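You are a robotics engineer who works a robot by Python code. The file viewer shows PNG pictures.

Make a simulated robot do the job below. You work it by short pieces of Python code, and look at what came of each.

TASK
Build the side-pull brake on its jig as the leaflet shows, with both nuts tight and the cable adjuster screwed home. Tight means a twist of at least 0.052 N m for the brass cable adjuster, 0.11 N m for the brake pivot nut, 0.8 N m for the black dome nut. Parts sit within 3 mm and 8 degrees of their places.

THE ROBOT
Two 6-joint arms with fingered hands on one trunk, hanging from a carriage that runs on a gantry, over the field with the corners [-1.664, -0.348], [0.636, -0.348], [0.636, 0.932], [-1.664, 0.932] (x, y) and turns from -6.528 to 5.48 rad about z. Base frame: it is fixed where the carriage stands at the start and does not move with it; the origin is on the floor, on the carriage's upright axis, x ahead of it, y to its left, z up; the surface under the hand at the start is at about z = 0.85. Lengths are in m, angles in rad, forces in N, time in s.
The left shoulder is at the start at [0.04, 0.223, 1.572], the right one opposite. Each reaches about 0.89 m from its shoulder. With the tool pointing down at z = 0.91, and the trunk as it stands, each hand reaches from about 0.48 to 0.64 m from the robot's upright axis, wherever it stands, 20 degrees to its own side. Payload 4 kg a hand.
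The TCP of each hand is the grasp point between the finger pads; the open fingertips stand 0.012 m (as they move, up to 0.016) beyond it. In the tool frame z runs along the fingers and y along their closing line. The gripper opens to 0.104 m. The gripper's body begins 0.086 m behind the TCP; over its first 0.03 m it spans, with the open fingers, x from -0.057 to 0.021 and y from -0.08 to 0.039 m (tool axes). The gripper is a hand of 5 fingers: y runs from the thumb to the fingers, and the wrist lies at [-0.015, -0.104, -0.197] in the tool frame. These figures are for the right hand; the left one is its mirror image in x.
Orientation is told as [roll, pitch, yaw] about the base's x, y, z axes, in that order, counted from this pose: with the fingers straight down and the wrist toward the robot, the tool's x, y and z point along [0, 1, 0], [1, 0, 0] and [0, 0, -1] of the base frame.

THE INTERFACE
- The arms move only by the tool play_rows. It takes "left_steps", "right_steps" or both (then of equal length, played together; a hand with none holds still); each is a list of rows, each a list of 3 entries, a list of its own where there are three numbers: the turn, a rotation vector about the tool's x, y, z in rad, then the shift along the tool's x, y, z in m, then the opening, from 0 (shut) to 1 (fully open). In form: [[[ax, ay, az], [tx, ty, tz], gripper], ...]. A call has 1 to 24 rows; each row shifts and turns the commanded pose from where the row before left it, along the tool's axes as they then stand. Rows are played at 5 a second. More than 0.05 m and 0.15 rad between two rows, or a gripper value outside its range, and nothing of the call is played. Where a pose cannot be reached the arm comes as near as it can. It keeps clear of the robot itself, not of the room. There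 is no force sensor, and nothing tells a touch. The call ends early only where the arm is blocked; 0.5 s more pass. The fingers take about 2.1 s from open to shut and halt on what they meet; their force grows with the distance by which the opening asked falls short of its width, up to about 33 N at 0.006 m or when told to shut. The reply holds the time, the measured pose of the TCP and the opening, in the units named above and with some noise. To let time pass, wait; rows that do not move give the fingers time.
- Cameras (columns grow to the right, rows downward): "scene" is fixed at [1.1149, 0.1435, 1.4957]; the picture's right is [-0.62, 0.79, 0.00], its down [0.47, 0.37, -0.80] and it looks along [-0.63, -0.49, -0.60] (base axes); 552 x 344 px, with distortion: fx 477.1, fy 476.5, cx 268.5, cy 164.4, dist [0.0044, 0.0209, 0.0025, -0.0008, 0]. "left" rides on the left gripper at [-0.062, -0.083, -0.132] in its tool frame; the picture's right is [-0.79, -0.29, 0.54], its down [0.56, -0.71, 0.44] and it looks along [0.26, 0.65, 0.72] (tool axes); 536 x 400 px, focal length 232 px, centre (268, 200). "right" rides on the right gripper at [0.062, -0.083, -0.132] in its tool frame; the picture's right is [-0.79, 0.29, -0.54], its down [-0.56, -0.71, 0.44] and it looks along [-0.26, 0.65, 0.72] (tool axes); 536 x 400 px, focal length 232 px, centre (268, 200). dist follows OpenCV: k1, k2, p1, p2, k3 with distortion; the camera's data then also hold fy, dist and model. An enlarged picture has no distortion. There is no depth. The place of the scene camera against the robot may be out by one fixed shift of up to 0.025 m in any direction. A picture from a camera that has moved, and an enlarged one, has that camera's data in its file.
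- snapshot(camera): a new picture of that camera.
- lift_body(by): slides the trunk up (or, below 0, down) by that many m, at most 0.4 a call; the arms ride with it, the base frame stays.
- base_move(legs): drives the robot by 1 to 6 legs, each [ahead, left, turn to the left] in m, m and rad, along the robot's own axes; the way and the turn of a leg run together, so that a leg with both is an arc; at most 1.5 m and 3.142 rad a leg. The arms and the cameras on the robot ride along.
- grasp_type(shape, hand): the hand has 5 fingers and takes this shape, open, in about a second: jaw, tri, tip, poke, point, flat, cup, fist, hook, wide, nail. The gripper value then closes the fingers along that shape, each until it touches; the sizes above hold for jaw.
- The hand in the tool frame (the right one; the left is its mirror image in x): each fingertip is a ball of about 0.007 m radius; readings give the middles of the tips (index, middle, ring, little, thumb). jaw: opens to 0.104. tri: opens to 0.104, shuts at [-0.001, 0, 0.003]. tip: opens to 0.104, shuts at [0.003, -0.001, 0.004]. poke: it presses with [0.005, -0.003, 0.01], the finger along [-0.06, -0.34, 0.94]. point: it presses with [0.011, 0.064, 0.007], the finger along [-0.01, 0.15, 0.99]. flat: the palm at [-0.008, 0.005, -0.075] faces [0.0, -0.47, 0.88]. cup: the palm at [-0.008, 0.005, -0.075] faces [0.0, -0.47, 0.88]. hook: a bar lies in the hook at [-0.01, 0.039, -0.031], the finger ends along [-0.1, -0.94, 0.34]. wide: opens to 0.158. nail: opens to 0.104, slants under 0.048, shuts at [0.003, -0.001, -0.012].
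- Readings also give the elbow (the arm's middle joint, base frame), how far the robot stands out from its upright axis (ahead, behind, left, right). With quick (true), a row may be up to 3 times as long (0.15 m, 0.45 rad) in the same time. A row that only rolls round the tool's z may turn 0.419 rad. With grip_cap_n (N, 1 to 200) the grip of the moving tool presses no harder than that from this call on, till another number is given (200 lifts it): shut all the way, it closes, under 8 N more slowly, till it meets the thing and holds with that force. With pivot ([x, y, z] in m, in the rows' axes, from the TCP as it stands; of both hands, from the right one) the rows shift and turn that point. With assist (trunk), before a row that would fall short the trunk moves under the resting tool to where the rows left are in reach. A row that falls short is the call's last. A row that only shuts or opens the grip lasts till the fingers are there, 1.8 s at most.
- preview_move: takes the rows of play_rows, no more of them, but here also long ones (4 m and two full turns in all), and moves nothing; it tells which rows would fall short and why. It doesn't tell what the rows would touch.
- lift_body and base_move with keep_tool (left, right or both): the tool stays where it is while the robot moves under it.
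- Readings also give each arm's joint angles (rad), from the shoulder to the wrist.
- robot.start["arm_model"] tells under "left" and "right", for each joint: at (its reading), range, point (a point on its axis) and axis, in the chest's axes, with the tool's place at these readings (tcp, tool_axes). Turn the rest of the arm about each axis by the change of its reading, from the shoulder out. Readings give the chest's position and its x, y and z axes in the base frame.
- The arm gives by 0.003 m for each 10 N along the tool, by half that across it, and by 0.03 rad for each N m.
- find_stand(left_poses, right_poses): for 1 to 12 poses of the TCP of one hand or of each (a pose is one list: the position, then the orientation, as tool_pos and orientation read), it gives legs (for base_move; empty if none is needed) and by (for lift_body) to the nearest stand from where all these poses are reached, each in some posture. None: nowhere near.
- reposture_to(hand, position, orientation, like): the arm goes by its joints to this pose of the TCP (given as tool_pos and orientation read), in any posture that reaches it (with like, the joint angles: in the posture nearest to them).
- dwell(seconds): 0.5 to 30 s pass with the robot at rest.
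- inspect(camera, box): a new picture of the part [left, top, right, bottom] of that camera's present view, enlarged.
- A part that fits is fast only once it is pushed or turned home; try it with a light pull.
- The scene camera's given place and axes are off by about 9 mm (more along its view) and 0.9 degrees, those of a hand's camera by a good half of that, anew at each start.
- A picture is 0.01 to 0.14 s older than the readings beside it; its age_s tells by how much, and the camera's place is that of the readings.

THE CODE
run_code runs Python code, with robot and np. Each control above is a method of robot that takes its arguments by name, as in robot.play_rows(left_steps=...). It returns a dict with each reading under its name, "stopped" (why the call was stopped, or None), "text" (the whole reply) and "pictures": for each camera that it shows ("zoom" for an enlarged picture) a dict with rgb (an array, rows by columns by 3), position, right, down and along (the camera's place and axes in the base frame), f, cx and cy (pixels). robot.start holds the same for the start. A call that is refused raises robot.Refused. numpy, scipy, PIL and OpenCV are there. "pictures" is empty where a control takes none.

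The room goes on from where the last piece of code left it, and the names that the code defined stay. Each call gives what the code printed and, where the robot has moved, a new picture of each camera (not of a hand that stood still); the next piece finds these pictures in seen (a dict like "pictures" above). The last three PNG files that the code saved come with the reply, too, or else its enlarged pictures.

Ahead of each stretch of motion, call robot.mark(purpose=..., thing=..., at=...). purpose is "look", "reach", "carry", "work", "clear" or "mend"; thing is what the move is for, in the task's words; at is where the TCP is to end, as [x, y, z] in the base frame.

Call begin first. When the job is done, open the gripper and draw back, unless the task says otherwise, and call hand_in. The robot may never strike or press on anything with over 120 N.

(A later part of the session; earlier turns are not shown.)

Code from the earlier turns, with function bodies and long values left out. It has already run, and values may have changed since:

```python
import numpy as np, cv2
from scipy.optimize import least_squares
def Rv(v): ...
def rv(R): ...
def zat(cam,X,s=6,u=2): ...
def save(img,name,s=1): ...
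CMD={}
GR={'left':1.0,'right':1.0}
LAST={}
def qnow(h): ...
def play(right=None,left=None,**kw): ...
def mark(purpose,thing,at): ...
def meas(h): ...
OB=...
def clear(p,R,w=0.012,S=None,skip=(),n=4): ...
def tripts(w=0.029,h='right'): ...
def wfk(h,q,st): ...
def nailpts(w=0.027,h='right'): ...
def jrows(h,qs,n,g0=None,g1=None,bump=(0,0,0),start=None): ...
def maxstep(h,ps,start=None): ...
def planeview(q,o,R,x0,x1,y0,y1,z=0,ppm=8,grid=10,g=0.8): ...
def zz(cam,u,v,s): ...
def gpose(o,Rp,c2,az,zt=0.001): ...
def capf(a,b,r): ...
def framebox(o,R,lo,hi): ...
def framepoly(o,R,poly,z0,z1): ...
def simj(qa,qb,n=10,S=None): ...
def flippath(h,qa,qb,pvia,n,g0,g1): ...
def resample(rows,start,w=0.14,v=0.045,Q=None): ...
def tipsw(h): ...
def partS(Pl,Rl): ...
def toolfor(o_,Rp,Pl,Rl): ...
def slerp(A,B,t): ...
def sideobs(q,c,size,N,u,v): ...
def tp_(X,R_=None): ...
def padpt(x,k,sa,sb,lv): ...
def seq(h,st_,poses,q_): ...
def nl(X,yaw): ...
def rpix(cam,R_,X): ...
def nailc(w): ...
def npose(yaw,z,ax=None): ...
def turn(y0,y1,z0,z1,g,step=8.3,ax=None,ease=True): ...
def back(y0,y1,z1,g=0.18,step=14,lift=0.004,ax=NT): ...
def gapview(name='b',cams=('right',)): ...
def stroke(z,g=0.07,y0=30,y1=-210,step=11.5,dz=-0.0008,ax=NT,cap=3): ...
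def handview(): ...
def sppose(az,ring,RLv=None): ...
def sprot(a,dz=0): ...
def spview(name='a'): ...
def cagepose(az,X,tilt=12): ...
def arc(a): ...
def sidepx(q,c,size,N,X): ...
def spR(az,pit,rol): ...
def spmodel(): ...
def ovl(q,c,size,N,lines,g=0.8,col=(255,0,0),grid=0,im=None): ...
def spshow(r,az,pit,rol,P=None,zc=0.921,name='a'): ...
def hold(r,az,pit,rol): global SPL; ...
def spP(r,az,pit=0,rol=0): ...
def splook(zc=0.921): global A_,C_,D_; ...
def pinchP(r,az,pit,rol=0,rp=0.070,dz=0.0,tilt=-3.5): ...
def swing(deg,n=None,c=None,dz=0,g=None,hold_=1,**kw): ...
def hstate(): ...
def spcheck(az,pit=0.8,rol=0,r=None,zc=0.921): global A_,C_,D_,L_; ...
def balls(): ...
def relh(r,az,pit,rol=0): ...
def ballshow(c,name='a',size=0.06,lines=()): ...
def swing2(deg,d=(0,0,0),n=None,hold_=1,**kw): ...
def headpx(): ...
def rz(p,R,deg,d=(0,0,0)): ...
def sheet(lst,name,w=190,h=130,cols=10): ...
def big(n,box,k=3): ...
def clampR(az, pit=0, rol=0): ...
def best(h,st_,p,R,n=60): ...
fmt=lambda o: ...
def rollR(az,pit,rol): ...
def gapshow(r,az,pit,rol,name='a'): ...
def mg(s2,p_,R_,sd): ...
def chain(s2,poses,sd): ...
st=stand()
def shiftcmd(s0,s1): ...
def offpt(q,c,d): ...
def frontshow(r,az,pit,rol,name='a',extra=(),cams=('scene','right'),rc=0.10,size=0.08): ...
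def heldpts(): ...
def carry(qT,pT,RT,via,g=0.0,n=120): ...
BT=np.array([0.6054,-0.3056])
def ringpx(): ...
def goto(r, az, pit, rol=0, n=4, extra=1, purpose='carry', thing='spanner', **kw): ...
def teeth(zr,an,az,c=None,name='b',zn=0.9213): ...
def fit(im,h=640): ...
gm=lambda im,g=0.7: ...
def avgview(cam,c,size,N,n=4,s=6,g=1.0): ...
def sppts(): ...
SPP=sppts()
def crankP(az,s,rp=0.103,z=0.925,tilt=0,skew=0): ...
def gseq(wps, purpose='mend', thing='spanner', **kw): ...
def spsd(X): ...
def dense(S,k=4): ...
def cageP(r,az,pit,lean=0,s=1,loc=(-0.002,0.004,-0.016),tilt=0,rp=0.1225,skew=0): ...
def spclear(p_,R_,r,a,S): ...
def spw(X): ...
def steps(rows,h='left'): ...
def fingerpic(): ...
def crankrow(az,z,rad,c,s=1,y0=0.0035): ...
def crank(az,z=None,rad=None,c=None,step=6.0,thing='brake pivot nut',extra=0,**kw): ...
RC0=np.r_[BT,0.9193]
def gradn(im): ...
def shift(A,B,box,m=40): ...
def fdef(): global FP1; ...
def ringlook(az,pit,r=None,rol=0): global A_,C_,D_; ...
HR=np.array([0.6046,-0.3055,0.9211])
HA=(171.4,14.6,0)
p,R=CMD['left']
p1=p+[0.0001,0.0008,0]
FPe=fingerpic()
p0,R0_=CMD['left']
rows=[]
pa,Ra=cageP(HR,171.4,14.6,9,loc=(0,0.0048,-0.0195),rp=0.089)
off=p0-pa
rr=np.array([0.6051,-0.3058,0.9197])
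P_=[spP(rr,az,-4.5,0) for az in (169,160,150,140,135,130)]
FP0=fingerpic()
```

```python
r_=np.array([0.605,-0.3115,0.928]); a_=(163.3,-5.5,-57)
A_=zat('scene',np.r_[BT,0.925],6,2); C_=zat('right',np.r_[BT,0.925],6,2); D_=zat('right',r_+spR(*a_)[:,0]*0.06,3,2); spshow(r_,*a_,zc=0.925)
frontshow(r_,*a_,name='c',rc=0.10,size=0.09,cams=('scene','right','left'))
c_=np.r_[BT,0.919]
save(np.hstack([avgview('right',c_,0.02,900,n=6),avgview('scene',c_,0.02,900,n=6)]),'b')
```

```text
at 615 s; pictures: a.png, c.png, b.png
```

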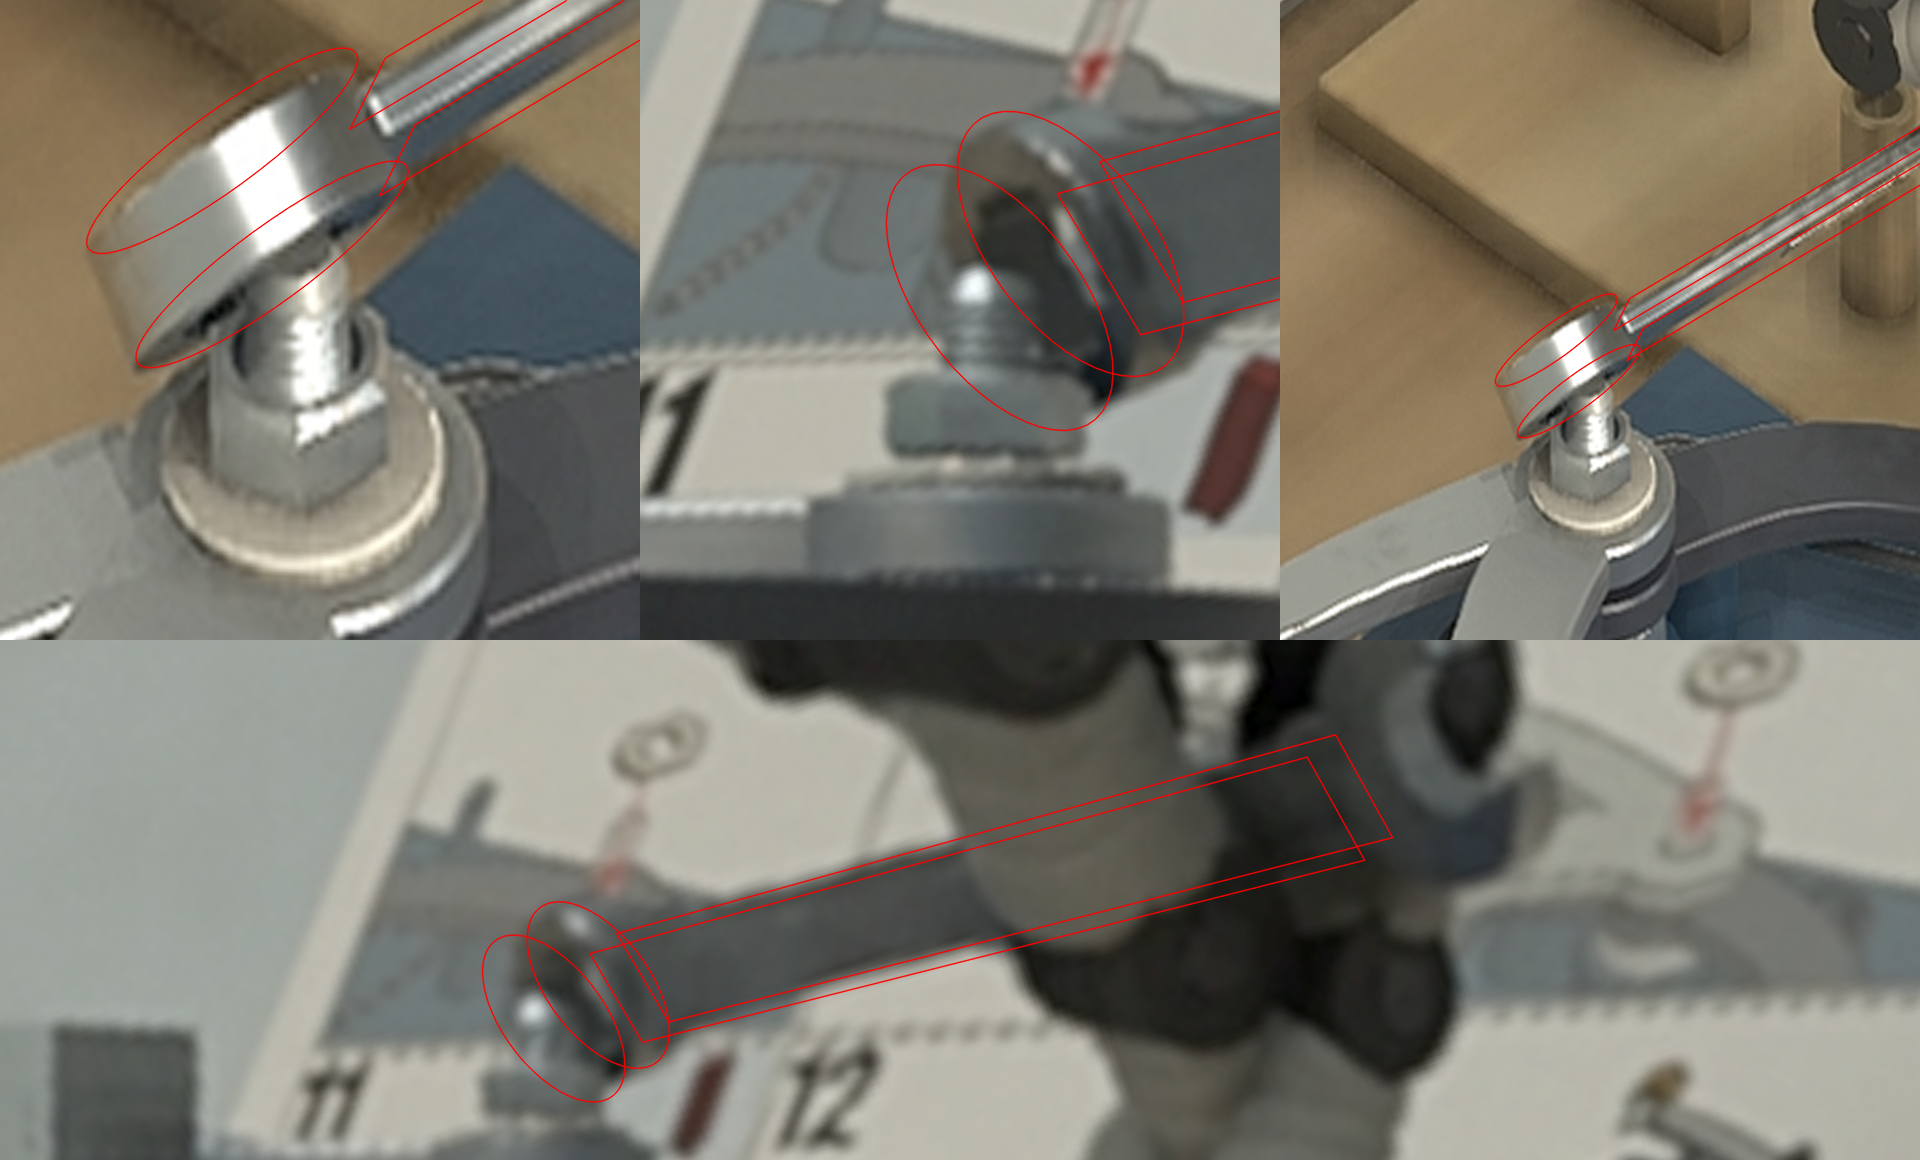

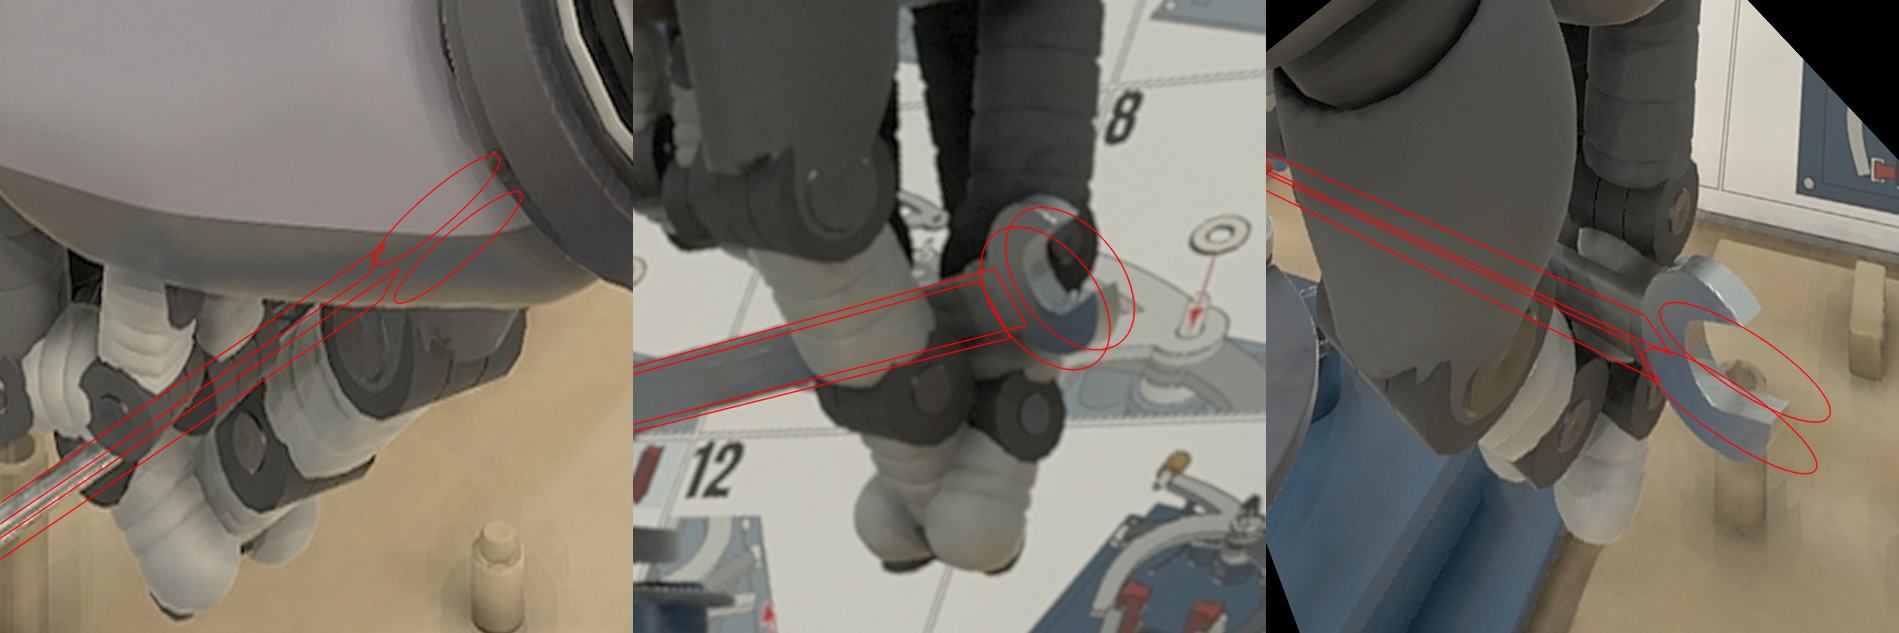

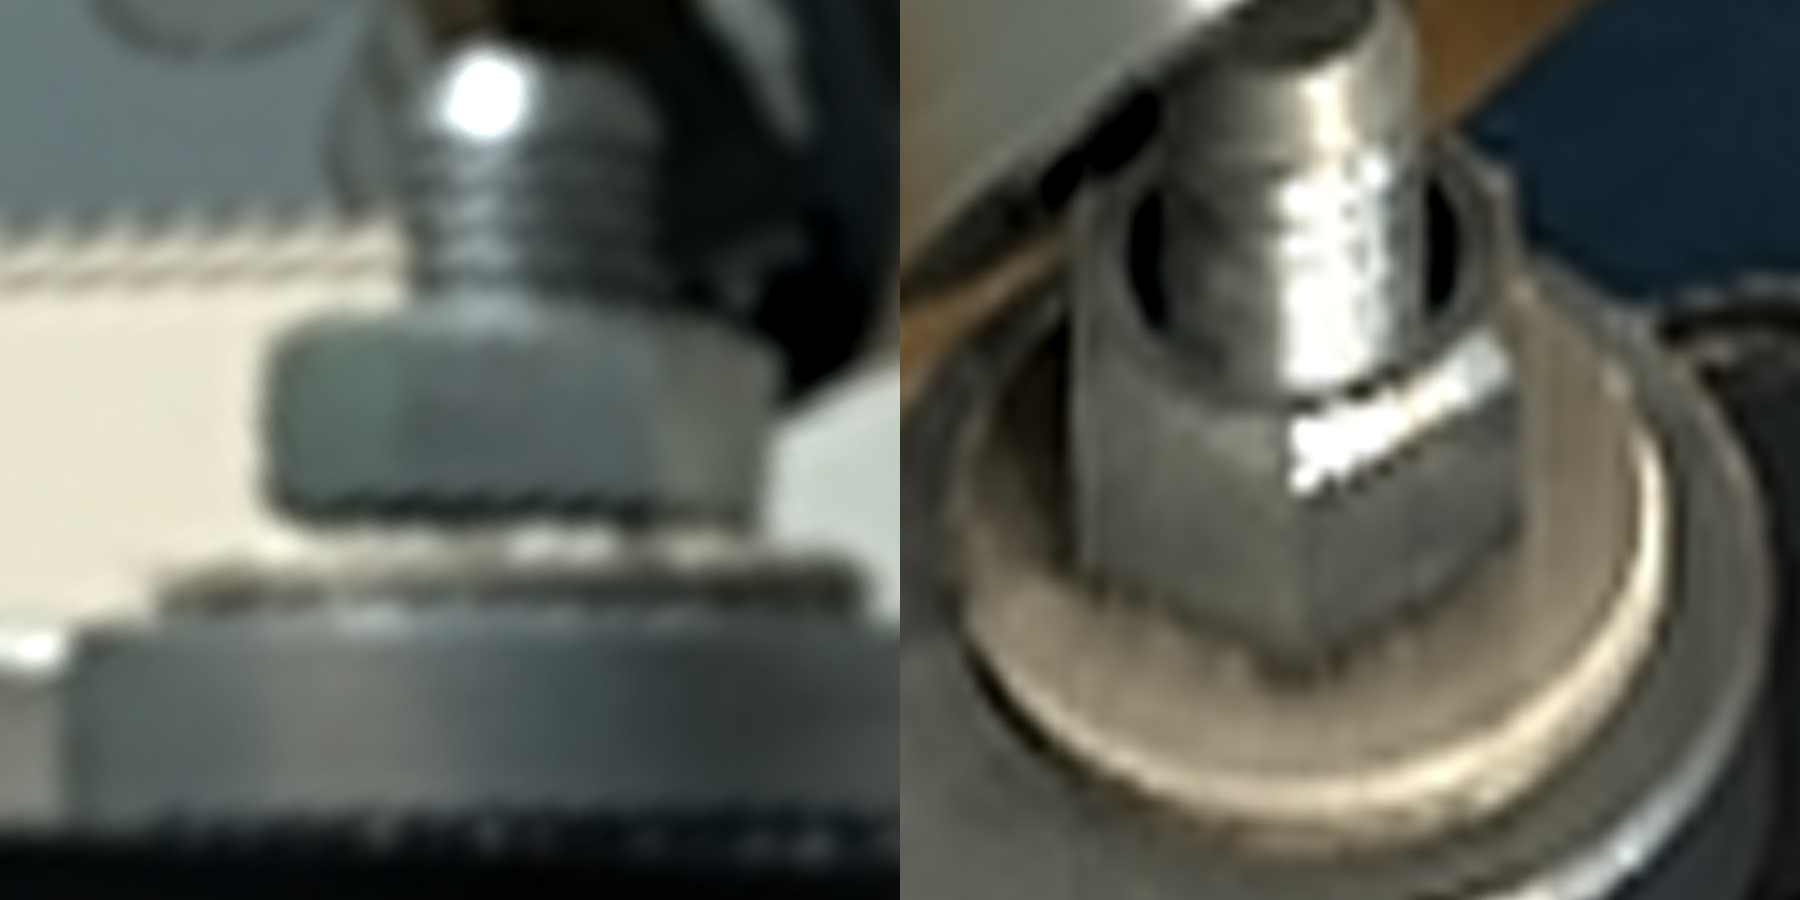

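```python
r_=np.array([0.6042,-0.3120,0.9283]); a_=(162.8,-5.8,-63)
spshow(r_,*a_,zc=0.925); hold(r_,*a_)
print('handle dir in tool',SPL[1][:,0].round(3),'normal',SPL[1][:,2].round(3),'r=92 point',((SPL[0]+SPL[1]@[0.092,0,0])*1000).round(1))
del OB['spanner']
SH=tripts(-0.012,'left')
for rol in (0,-8,-180,-172):
    print('rol',rol)
    for az in range(0,360,20):
        p_,R_=spP(np.r_[BT,0.920],az,-4,rol); c=clear(p_,R_,S=SH,n=1)[0]
        if c[0]>-12:
            b=best('left',st,p_,R_,n=6); print('  ',az,c,[(m,np.round(q,1).tolist()) for m,q in b if m>0.03][:3])
```

```text
handle dir in tool [-0.979 -0.154 -0.133] normal [-0.119  0.964 -0.238] r=92 point [  0.   -1.3 -27.5]
rol 0
   120 (-3.3, 'darkarm', 32) []
   140 (-4.2, 'holderR', 50) []
   160 (0.6, 'holderR', 61) [(0.3, [0.0, 0.1, 0.6, 0.1, 1.3, 0.3])]
   180 (3.5, 'table', 71) [(0.21, [0.1, 0.0, 0.7, 0.4, 1.3, -0.1])]
rol -8
   100 (-6.8, 'holderR', 28) []
   120 (-3.8, 'holderR', 32) []
   140 (0.4, 'holderR', 50) [(0.44, [-0.1, 0.3, 0.6, -0.2, 1.3, 0.5])]
   160 (9.2, 'darkarm', 60) [(0.32, [-0.1, 0.1, 0.9, 0.2, 1.0, 0.2])]
   180 (9.8, 'darkarm', 60) [(0.21, [-0.1, 0.0, 1.0, 0.5, 1.0, -0.2])]
   200 (-1.7, 'table', 69) [(0.15, [0.1, -0.0, 0.9, 0.8, 1.1, -0.5]), (0.04, [0.2, 0.1, 0.4, -2.3, -1.3, 3.0])]
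rol -180
   0 (-6.8, 'darkarm', 45) [(0.59, [-0.2, 0.5, 1.0, -0.2, 0.4, -2.4]), (0.05, [-0.3, 0.7, 1.1, 2.8, -0.3, 1.1])]
   20 (-11.4, 'holderL', 51) [(0.7, [-0.4, 0.6, 1.5, 2.2, 0.3, 1.8]), (0.63, [-0.3, 0.6, 1.1, -2.2, -0.3, -0.1])]
   80 (-10.6, 'block', 42) [(0.34, [-0.1, 0.2, 1.5, 2.1, 1.3, 1.7]), (0.22, [-0.1, 0.0, 1.1, -1.2, -1.2, -1.0])]
   100 (-11.0, 'holderR', 22) [(0.27, [0.1, 0.1, 1.3, 2.1, 1.6, 1.9]), (0.15, [0.1, -0.0, 0.9, -1.1, -1.5, -0.9])]
   120 (-10.4, 'darkarm', 45) [(0.17, [0.4, 0.1, 0.9, 2.2, 1.8, 2.1]), (0.14, [0.4, -0.0, 0.4, -0.9, -1.7, -0.6])]
   140 (-2.8, 'darkarm', 43) []
   160 (6.1, 'plate', 52) []
   260 (-7.3, 'leaflet', 71) []
   280 (2.3, 'plate', 51) []
   300 (-2.4, 'plate', 39) []
   320 (-5.4, 'silver', 58) []
   340 (-7.5, 'pinB', 55) [(0.5, [0.0, 0.7, 0.8, 2.4, -0.8, 1.3]), (0.4, [0.1, 0.6, 0.4, -0.7, 1.0, -2.2])]
rol -172
   0 (-8.8, 'darkarm', 45) [(0.72, [-0.3, 0.5, 1.1, -0.5, 0.3, -2.0]), (0.48, [-0.3, 0.6, 1.4, 1.3, -0.1, 2.5])]
   20 (-11.8, 'holderL', 51) [(0.78, [-0.4, 0.6, 1.2, -1.9, -0.1, -0.4]), (0.12, [-0.4, 0.7, 1.5, 2.7, 0.3, 1.4])]
   40 (-10.7, 'holderL', 40) [(0.52, [-0.4, 0.3, 1.3, -1.1, -0.5, -1.2]), (0.27, [-0.4, 0.6, 1.6, 2.6, 0.7, 1.5])]
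   80 (-10.1, 'holderR', 40) [(0.4, [-0.1, 0.2, 1.6, 2.3, 1.4, 1.7]), (0.22, [-0.1, 0.0, 1.2, -1.1, -1.2, -1.2])]
   100 (-10.2, 'darkarm', 54) [(0.31, [0.1, 0.1, 1.4, 2.3, 1.6, 1.8]), (0.16, [0.1, -0.0, 1.0, -1.0, -1.5, -1.0])]
   120 (-11.2, 'holderR', 16) [(0.16, [0.3, 0.1, 1.1, 2.4, 1.8, 2.1]), (0.15, [0.3, -0.0, 0.7, -0.8, -1.7, -0.7])]
   140 (-1.7, 'darkarm', 43) []
   160 (5.5, 'tube2', 25) []
   180 (-5.8, 'tube2', 11) []
   240 (-11.5, 'leaflet', 71) []
   260 (3.8, 'leaflet', 71) []
   280 (6.8, 'silver', 52) []
   300 (-4.5, 'silver', 55) []
   320 (-4.1, 'silver', 58) []
   340 (-10.2, 'darkarm', 54) [(0.78, [-0.1, 0.7, 1.0, 2.1, -0.6, 1.6]), (0.6, [-0.0, 0.6, 0.6, -0.8, 0.8, -2.0])]
at 615 s; pictures: a.png
```

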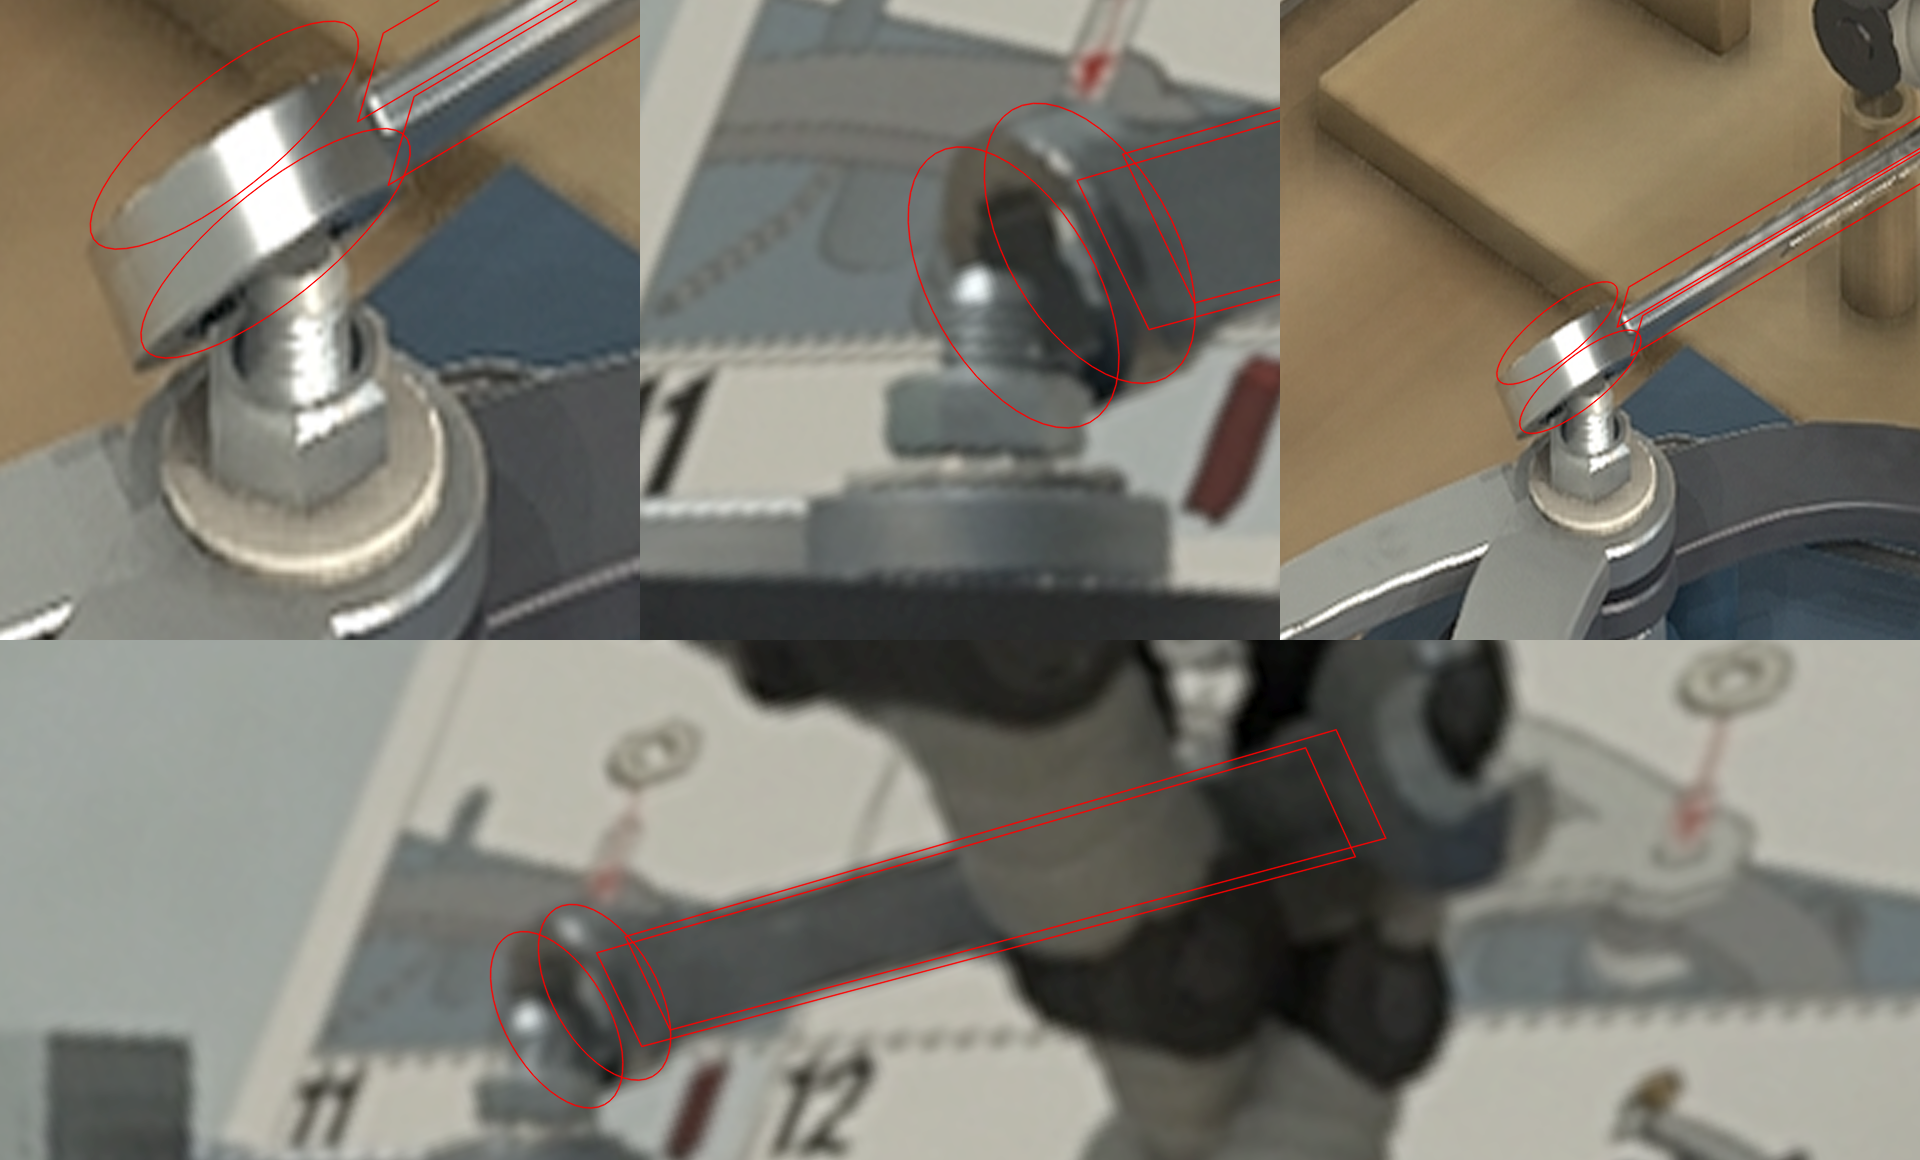

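```python
r_=np.array([0.6046,-0.3112,0.9280]); a_=(163.0,-5.9,-55)
spshow(r_,*a_,zc=0.925); hold(r_,*a_)
SH=tripts(-0.012,'left'); qa=np.array([-0.1,0.1,0.9,0.2,1.0,0.2])
for pit in (-3,-6):
  for rol in (0,-5):
    out=[]
    for az in (205,200,191,180,170,160,150,145,140,135):
        p_,R_=spP(np.r_[BT,0.9205],az,pit,rol); c=clear(p_,R_,S=SH,n=1)[0]; m,q=mg(st,p_,R_,qa); out.append((az,c[0],c[1][:5],round(m,2)))
    print(pit,rol,out)
p_,R_=spP(np.r_[BT,0.9205],191,-4,-3); print(p_.round(4),mg(st,p_,R_,qa),'cam',(p_+R_@[-0.062,-0.083,-0.132]).round(3),'wrist',(p_+R_@[0.015,-0.104,-0.197]).round(3)); print(qnow('left').round(2))
```

```text
-3 0 [(205, -8.3, 'board', np.float64(0.14)), (200, -2.7, 'table', np.float64(0.15)), (191, 6.1, 'peg3', np.float64(0.17)), (180, 10.2, 'darka', np.float64(0.21)), (170, 9.5, 'darka', np.float64(0.26)), (160, 9.5, 'darka', np.float64(0.32)), (150, 8.8, 'holde', np.float64(0.38)), (145, 3.4, 'holde', np.float64(0.41)), (140, 0.4, 'holde', np.float64(0.33)), (135, 0.3, 'holde', np.float64(0.2))]
-3 -5 [(205, 8.0, 'board', np.float64(0.15)), (200, 11.5, 'peg3', np.float64(0.16)), (191, 15.9, 'darka', np.float64(0.18)), (180, 12.4, 'darka', np.float64(0.22)), (170, 11.8, 'darka', np.float64(0.27)), (160, 11.8, 'darka', np.float64(0.33)), (150, 10.6, 'holde', np.float64(0.4)), (145, 5.8, 'holde', np.float64(0.43)), (140, 3.3, 'holde', np.float64(0.46)), (135, 2.6, 'holde', np.float64(0.4))]
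-6 0 [(205, -3.0, 'board', np.float64(0.14)), (200, 2.9, 'table', np.float64(0.15)), (191, 13.6, 'peg3', np.float64(0.17)), (180, 12.7, 'darka', np.float64(0.21)), (170, 12.2, 'darka', np.float64(0.26)), (160, 12.2, 'darka', np.float64(0.32)), (150, 10.6, 'holde', np.float64(0.38)), (145, 6.1, 'holde', np.float64(0.42)), (140, 4.0, 'holde', np.float64(0.4)), (135, 3.8, 'holde', np.float64(0.3))]
-6 -5 [(205, 13.6, 'board', np.float64(0.15)), (200, 19.8, 'table', np.float64(0.16)), (191, 17.9, 'darka', np.float64(0.19)), (180, 14.9, 'darka', np.float64(0.23)), (170, 14.5, 'darka', np.float64(0.27)), (160, 14.5, 'darka', np.float64(0.33)), (150, 12.7, 'holde', np.float64(0.4)), (145, 8.7, 'holde', np.float64(0.44)), (140, 6.9, 'holde', np.float64(0.47)), (135, 6.0, 'holde', np.float64(0.46))]
[ 0.5231 -0.3475  0.9169] (np.float64(0.17919107353626695), array([-0.0311,  0.0042,  1.0571,  0.7681,  0.9453, -0.4942])) cam [ 0.406 -0.227  0.908] wrist [ 0.453 -0.136  0.906]
[-0.29  0.26  1.71  0.08 -0.55  0.22]
at 615 s; pictures: a.png
```

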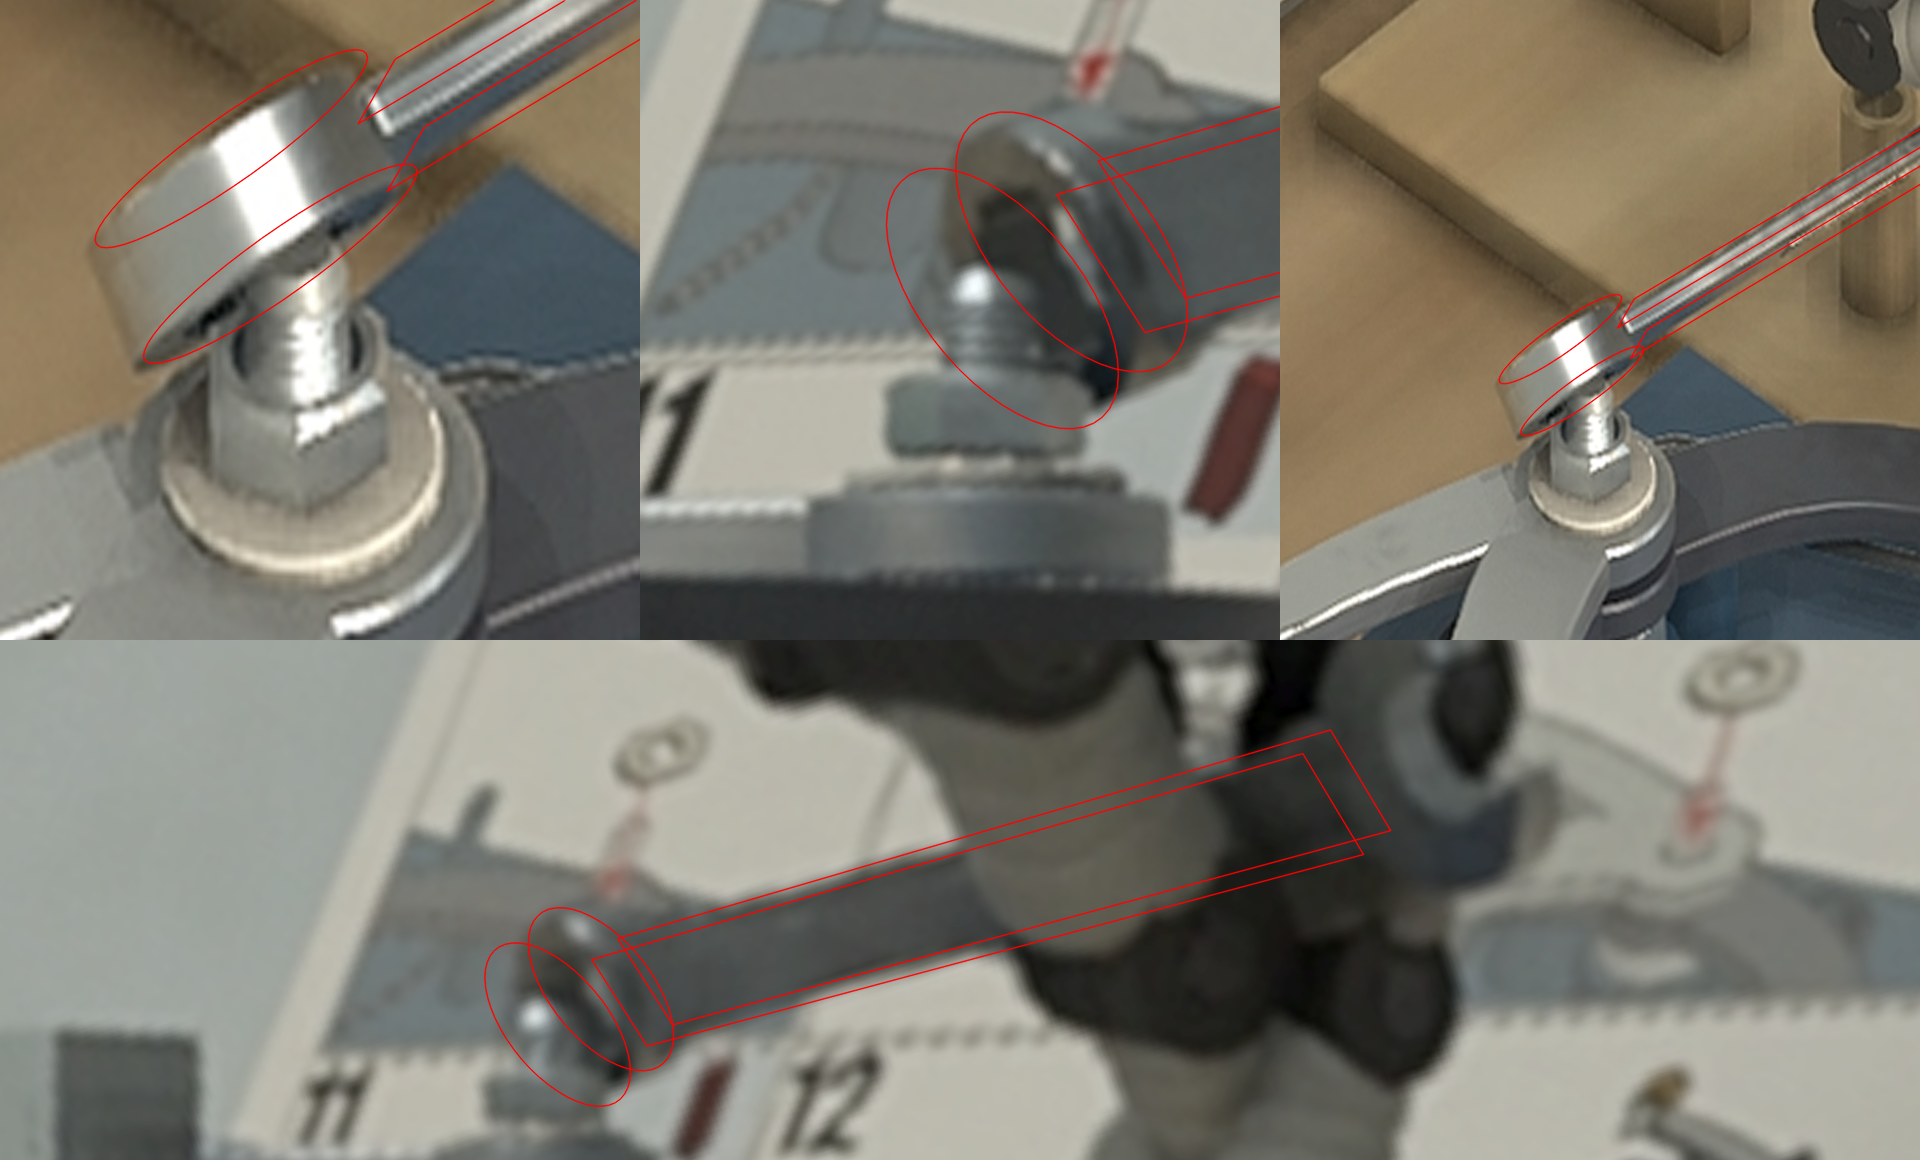

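```python
def ringpath(qa,qb,rfun,n=300,ease=True):
    out=[];Q=[];q_=qa.copy()
    for t in np.linspace(0,1,n+1)[1:]:
        w_=qa[3:]+(qb[3:]-qa[3:])*t
        def f(x):
            p_,R_=wfk('left',np.r_[x,w_],st); return p_+R_@SPL[0]-rfun(t)
        q_=np.r_[least_squares(f,q_[:3]).x,w_]; Q.append(q_); out.append((*wfk('left',q_,st),GR['left']))
    return out,np.array(Q)
def spang(R_):
    Rs=R_@SPL[1]; return np.round([np.degrees(np.arctan2(Rs[1,0],Rs[0,0]))%360,np.degrees(-np.arcsin(Rs[2,0])),np.degrees(np.arctan2(Rs[2,1],Rs[2,2]))],1)
pm,Rm=meas('left'); offc=CMD['left'][0]-pm
ra=pm+Rm@SPL[0]+[0,-0.001,0.016]; rb=np.r_[BT,0.9375]
pa=pm+[0,-0.001,0.016]; qa_=mg(st,pa,Rm,qnow('left'))[1]; pb,Rb=spP(rb,191,-4,-3); qb_=mg(st,pb,Rb,qa)[1]
rw,Q=ringpath(qa_,qb_,lambda t:ra+(rb-ra)*t+np.array([0,0,0.012])*np.sin(np.pi*t))
for i in range(0,300,25): print(Q[i].round(2),spang(rw[i][1]),clear(rw[i][0],rw[i][1],S=SH,n=1)[0],clear(rw[i][0]+rw[i][1]@SPL[0],rw[i][1]@SPL[1],S=SPP,n=1)[0])
```

```text
[-0.3   0.27  1.77  0.08 -0.59  0.23] [162.8  -5.9 -54.8] (34.4, 'darkarm', 13) (17.0, 'bolt', 2)
[-0.34  0.29  1.77  0.14 -0.47  0.17] [159.   -4.8 -50.7] (32.7, 'darkarm', 13) (18.9, 'bolt', 2)
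[-0.38  0.31  1.76  0.21 -0.35  0.1 ] [156.1  -3.7 -46.5] (32.1, 'darkarm', 13) (20.7, 'bolt', 2)
[-0.4   0.32  1.74  0.27 -0.22  0.03] [154.5  -2.7 -42. ] (32.5, 'darkarm', 13) (22.3, 'bolt', 2)
[-0.41  0.31  1.71  0.33 -0.1  -0.03] [154.2  -1.9 -37.1] (34.0, 'darkarm', 13) (23.5, 'bolt', 2)
[-0.41  0.29  1.67  0.39  0.03 -0.1 ] [155.4  -1.4 -32. ] (36.6, 'darkarm', 13) (24.2, 'bolt', 2)
[-0.39  0.26  1.63  0.45  0.15 -0.17] [157.9  -1.2 -26.6] (40.2, 'darkarm', 13) (24.3, 'bolt', 2)
[-0.37  0.22  1.57  0.51  0.27 -0.23] [161.7  -1.4 -21.2] (44.4, 'darkarm', 13) (23.7, 'bolt', 2)
[-0.33  0.17  1.51  0.57  0.4  -0.3 ] [166.4  -1.9 -16.2] (45.3, 'darkarm', 60) (22.4, 'bolt', 2)
[-0.28  0.12  1.45  0.63  0.52 -0.37] [171.9  -2.6 -11.7] (41.4, 'darkarm', 60) (20.5, 'bolt', 2)
[-0.22  0.08  1.37  0.7   0.64 -0.44] [177.9  -3.3  -7.9] (37.5, 'darkarm', 60) (18.0, 'bolt', 2)
[-0.15  0.04  1.28  0.76  0.77 -0.5 ] [184.4  -3.9  -4.9] (33.9, 'darkarm', 60) (15.2, 'bolt', 1)
at 615 s; pictures: none, as the robot has not moved
```

```python
p0,R0_=CMD['left']; pa_c=pa+offc
rows=[(p0+(pa_c-p0)*0.4,R0_,0.0),(pa_c,R0_,0.0)]
dR=rv(R0_@Rm.T)
rw2=[(p_+offc*np.array([1-t,1-t,1]),Rv(dR*(1-t))@R_,0.0) for (p_,R_,_),t in zip(rw,np.linspace(0,1,301)[1:])]
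rr_,_=resample(rw2,(pa_c,R0_),w=0.11,v=0.02); rows+=rr_+[rr_[-1]]
print(len(rows),steps(rows))
mark('mend','spanner',rows[-1][0]); play(left=rows)
print([LAST['left_fingertips'][i] for i in (0,1,4)])
r_,az_,pit_,rol_=splook(0.93); frontshow(r_,az_,pit_,rol_,name='c',rc=0.07,size=0.16,cams=('scene','right','left'))
```

```text
16 (np.float64(0.009618731725128891), np.float64(0.10297109013504485))
left t=619.2 pos [ 0.5232 -0.3473  0.9341] rpy [-19.2 -63.1 -50.7] w 0.0 err mm [0.1 0.2 2.3] deg [0.09 0.01 0.26] q [-0.08  0.01  1.19  0.82  0.89 -0.57] zc 1.4733
[[-0.0044, -0.0001, 0.0027], [0.0099, 0.0017, 0.0034], [0.0012, 0.0055, -0.0001]]
pred [ 0.6053 -0.305   0.9378] 191.3 -4.0 -3.1
at 620 s; pictures: scene, left, a.png, c.png
```

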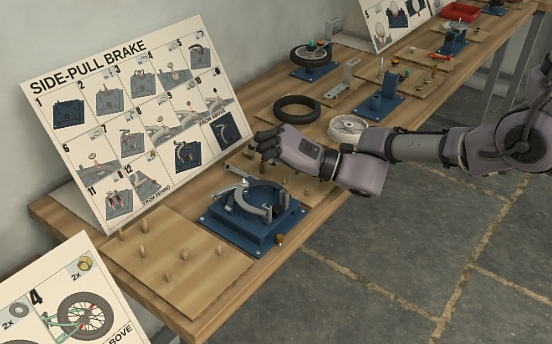

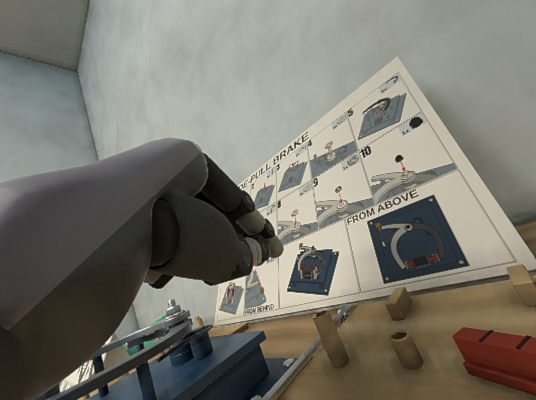

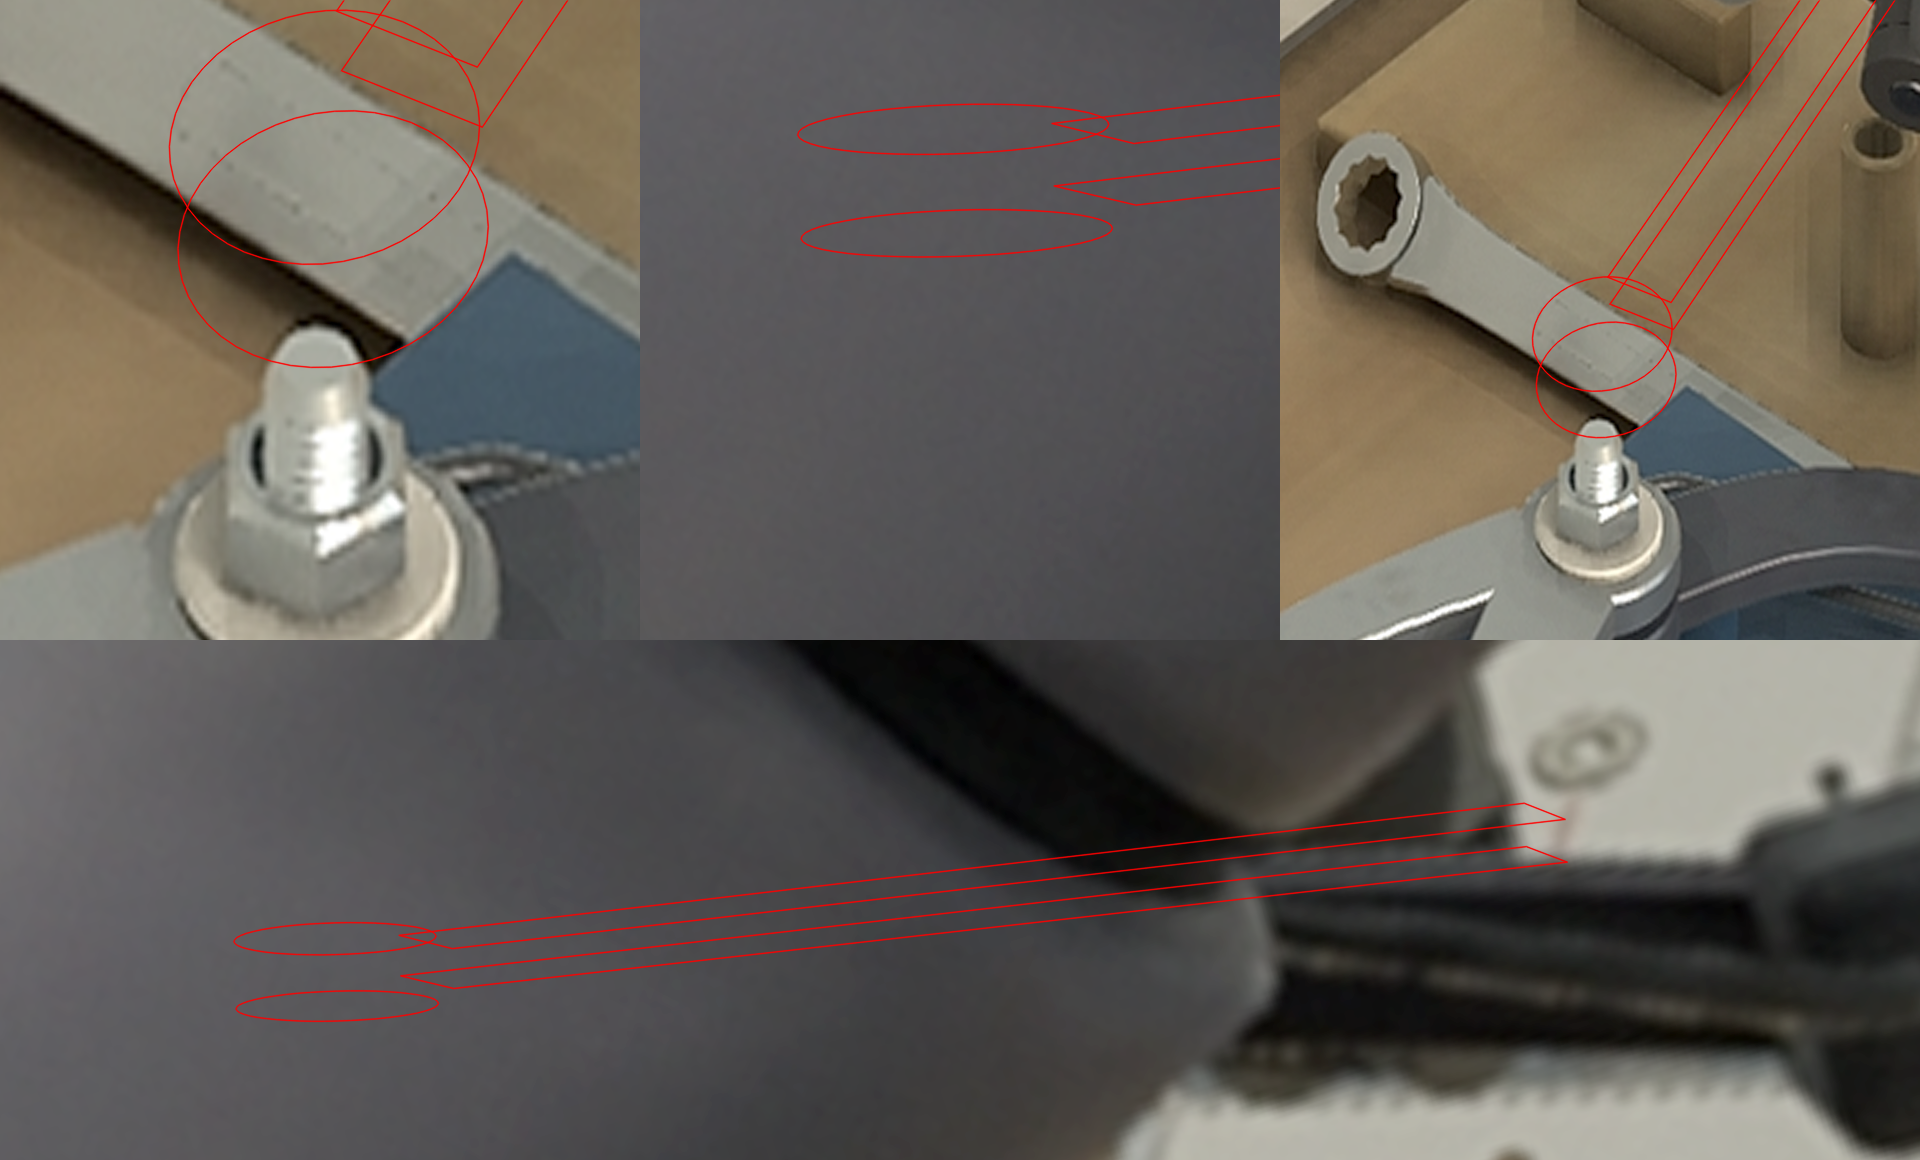

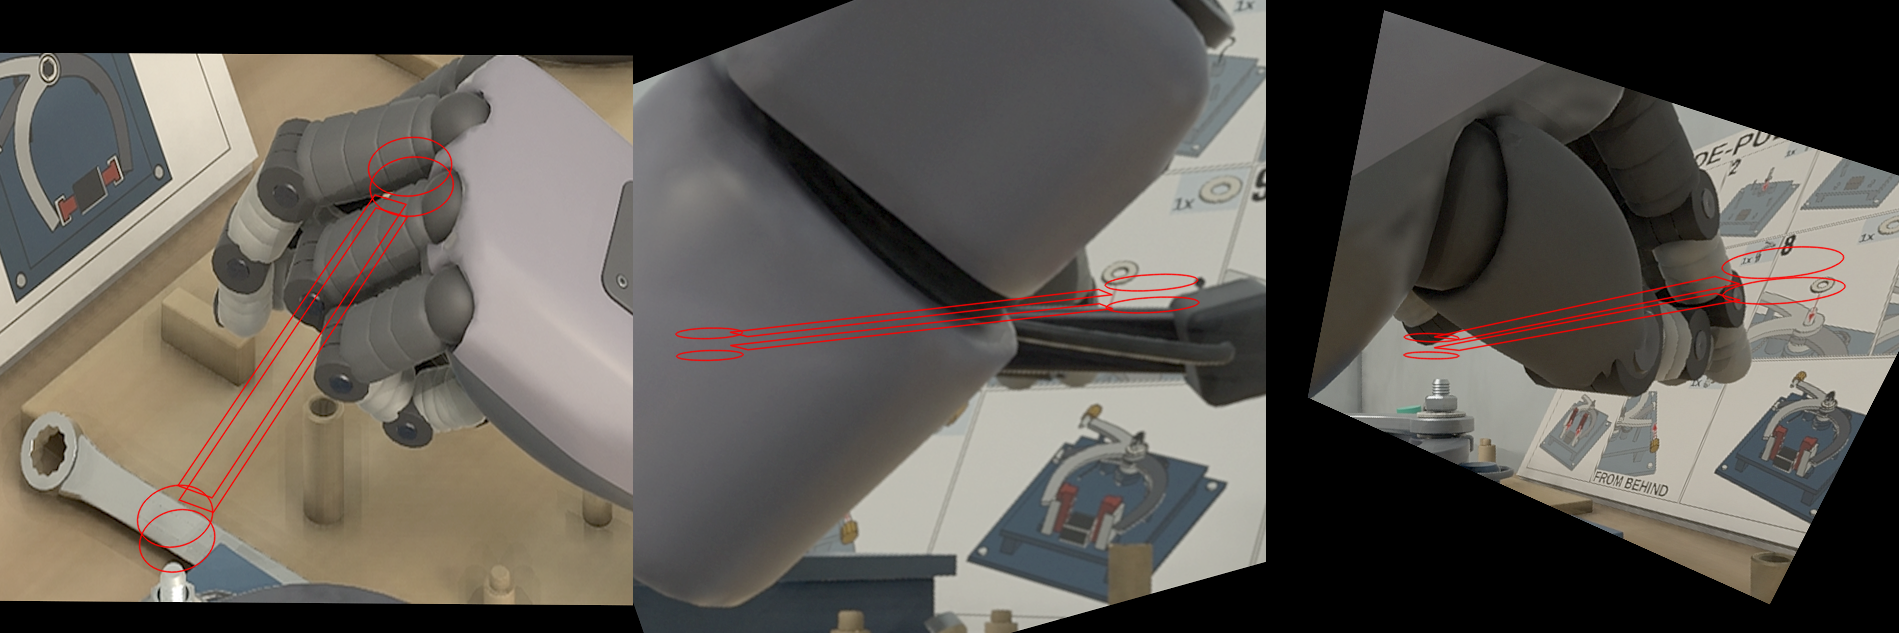

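```python
c_=np.array([0.528,-0.36,0.858])
S_=zat('scene',c_,4,2); save(gm(fit(S_['rgb'],900),0.75),'a')
L_=zat('left',np.array([0.528,-0.36,0.858]),2,2); save(gm(fit(L_['rgb'],900),0.7),'b')
S2=zat('scene',np.array([0.58,-0.28,0.89]),2.5,2); save(gm(fit(S2['rgb'],900),0.75),'c')
```

```text
at 620 s; pictures: a.png, b.png, c.png
```

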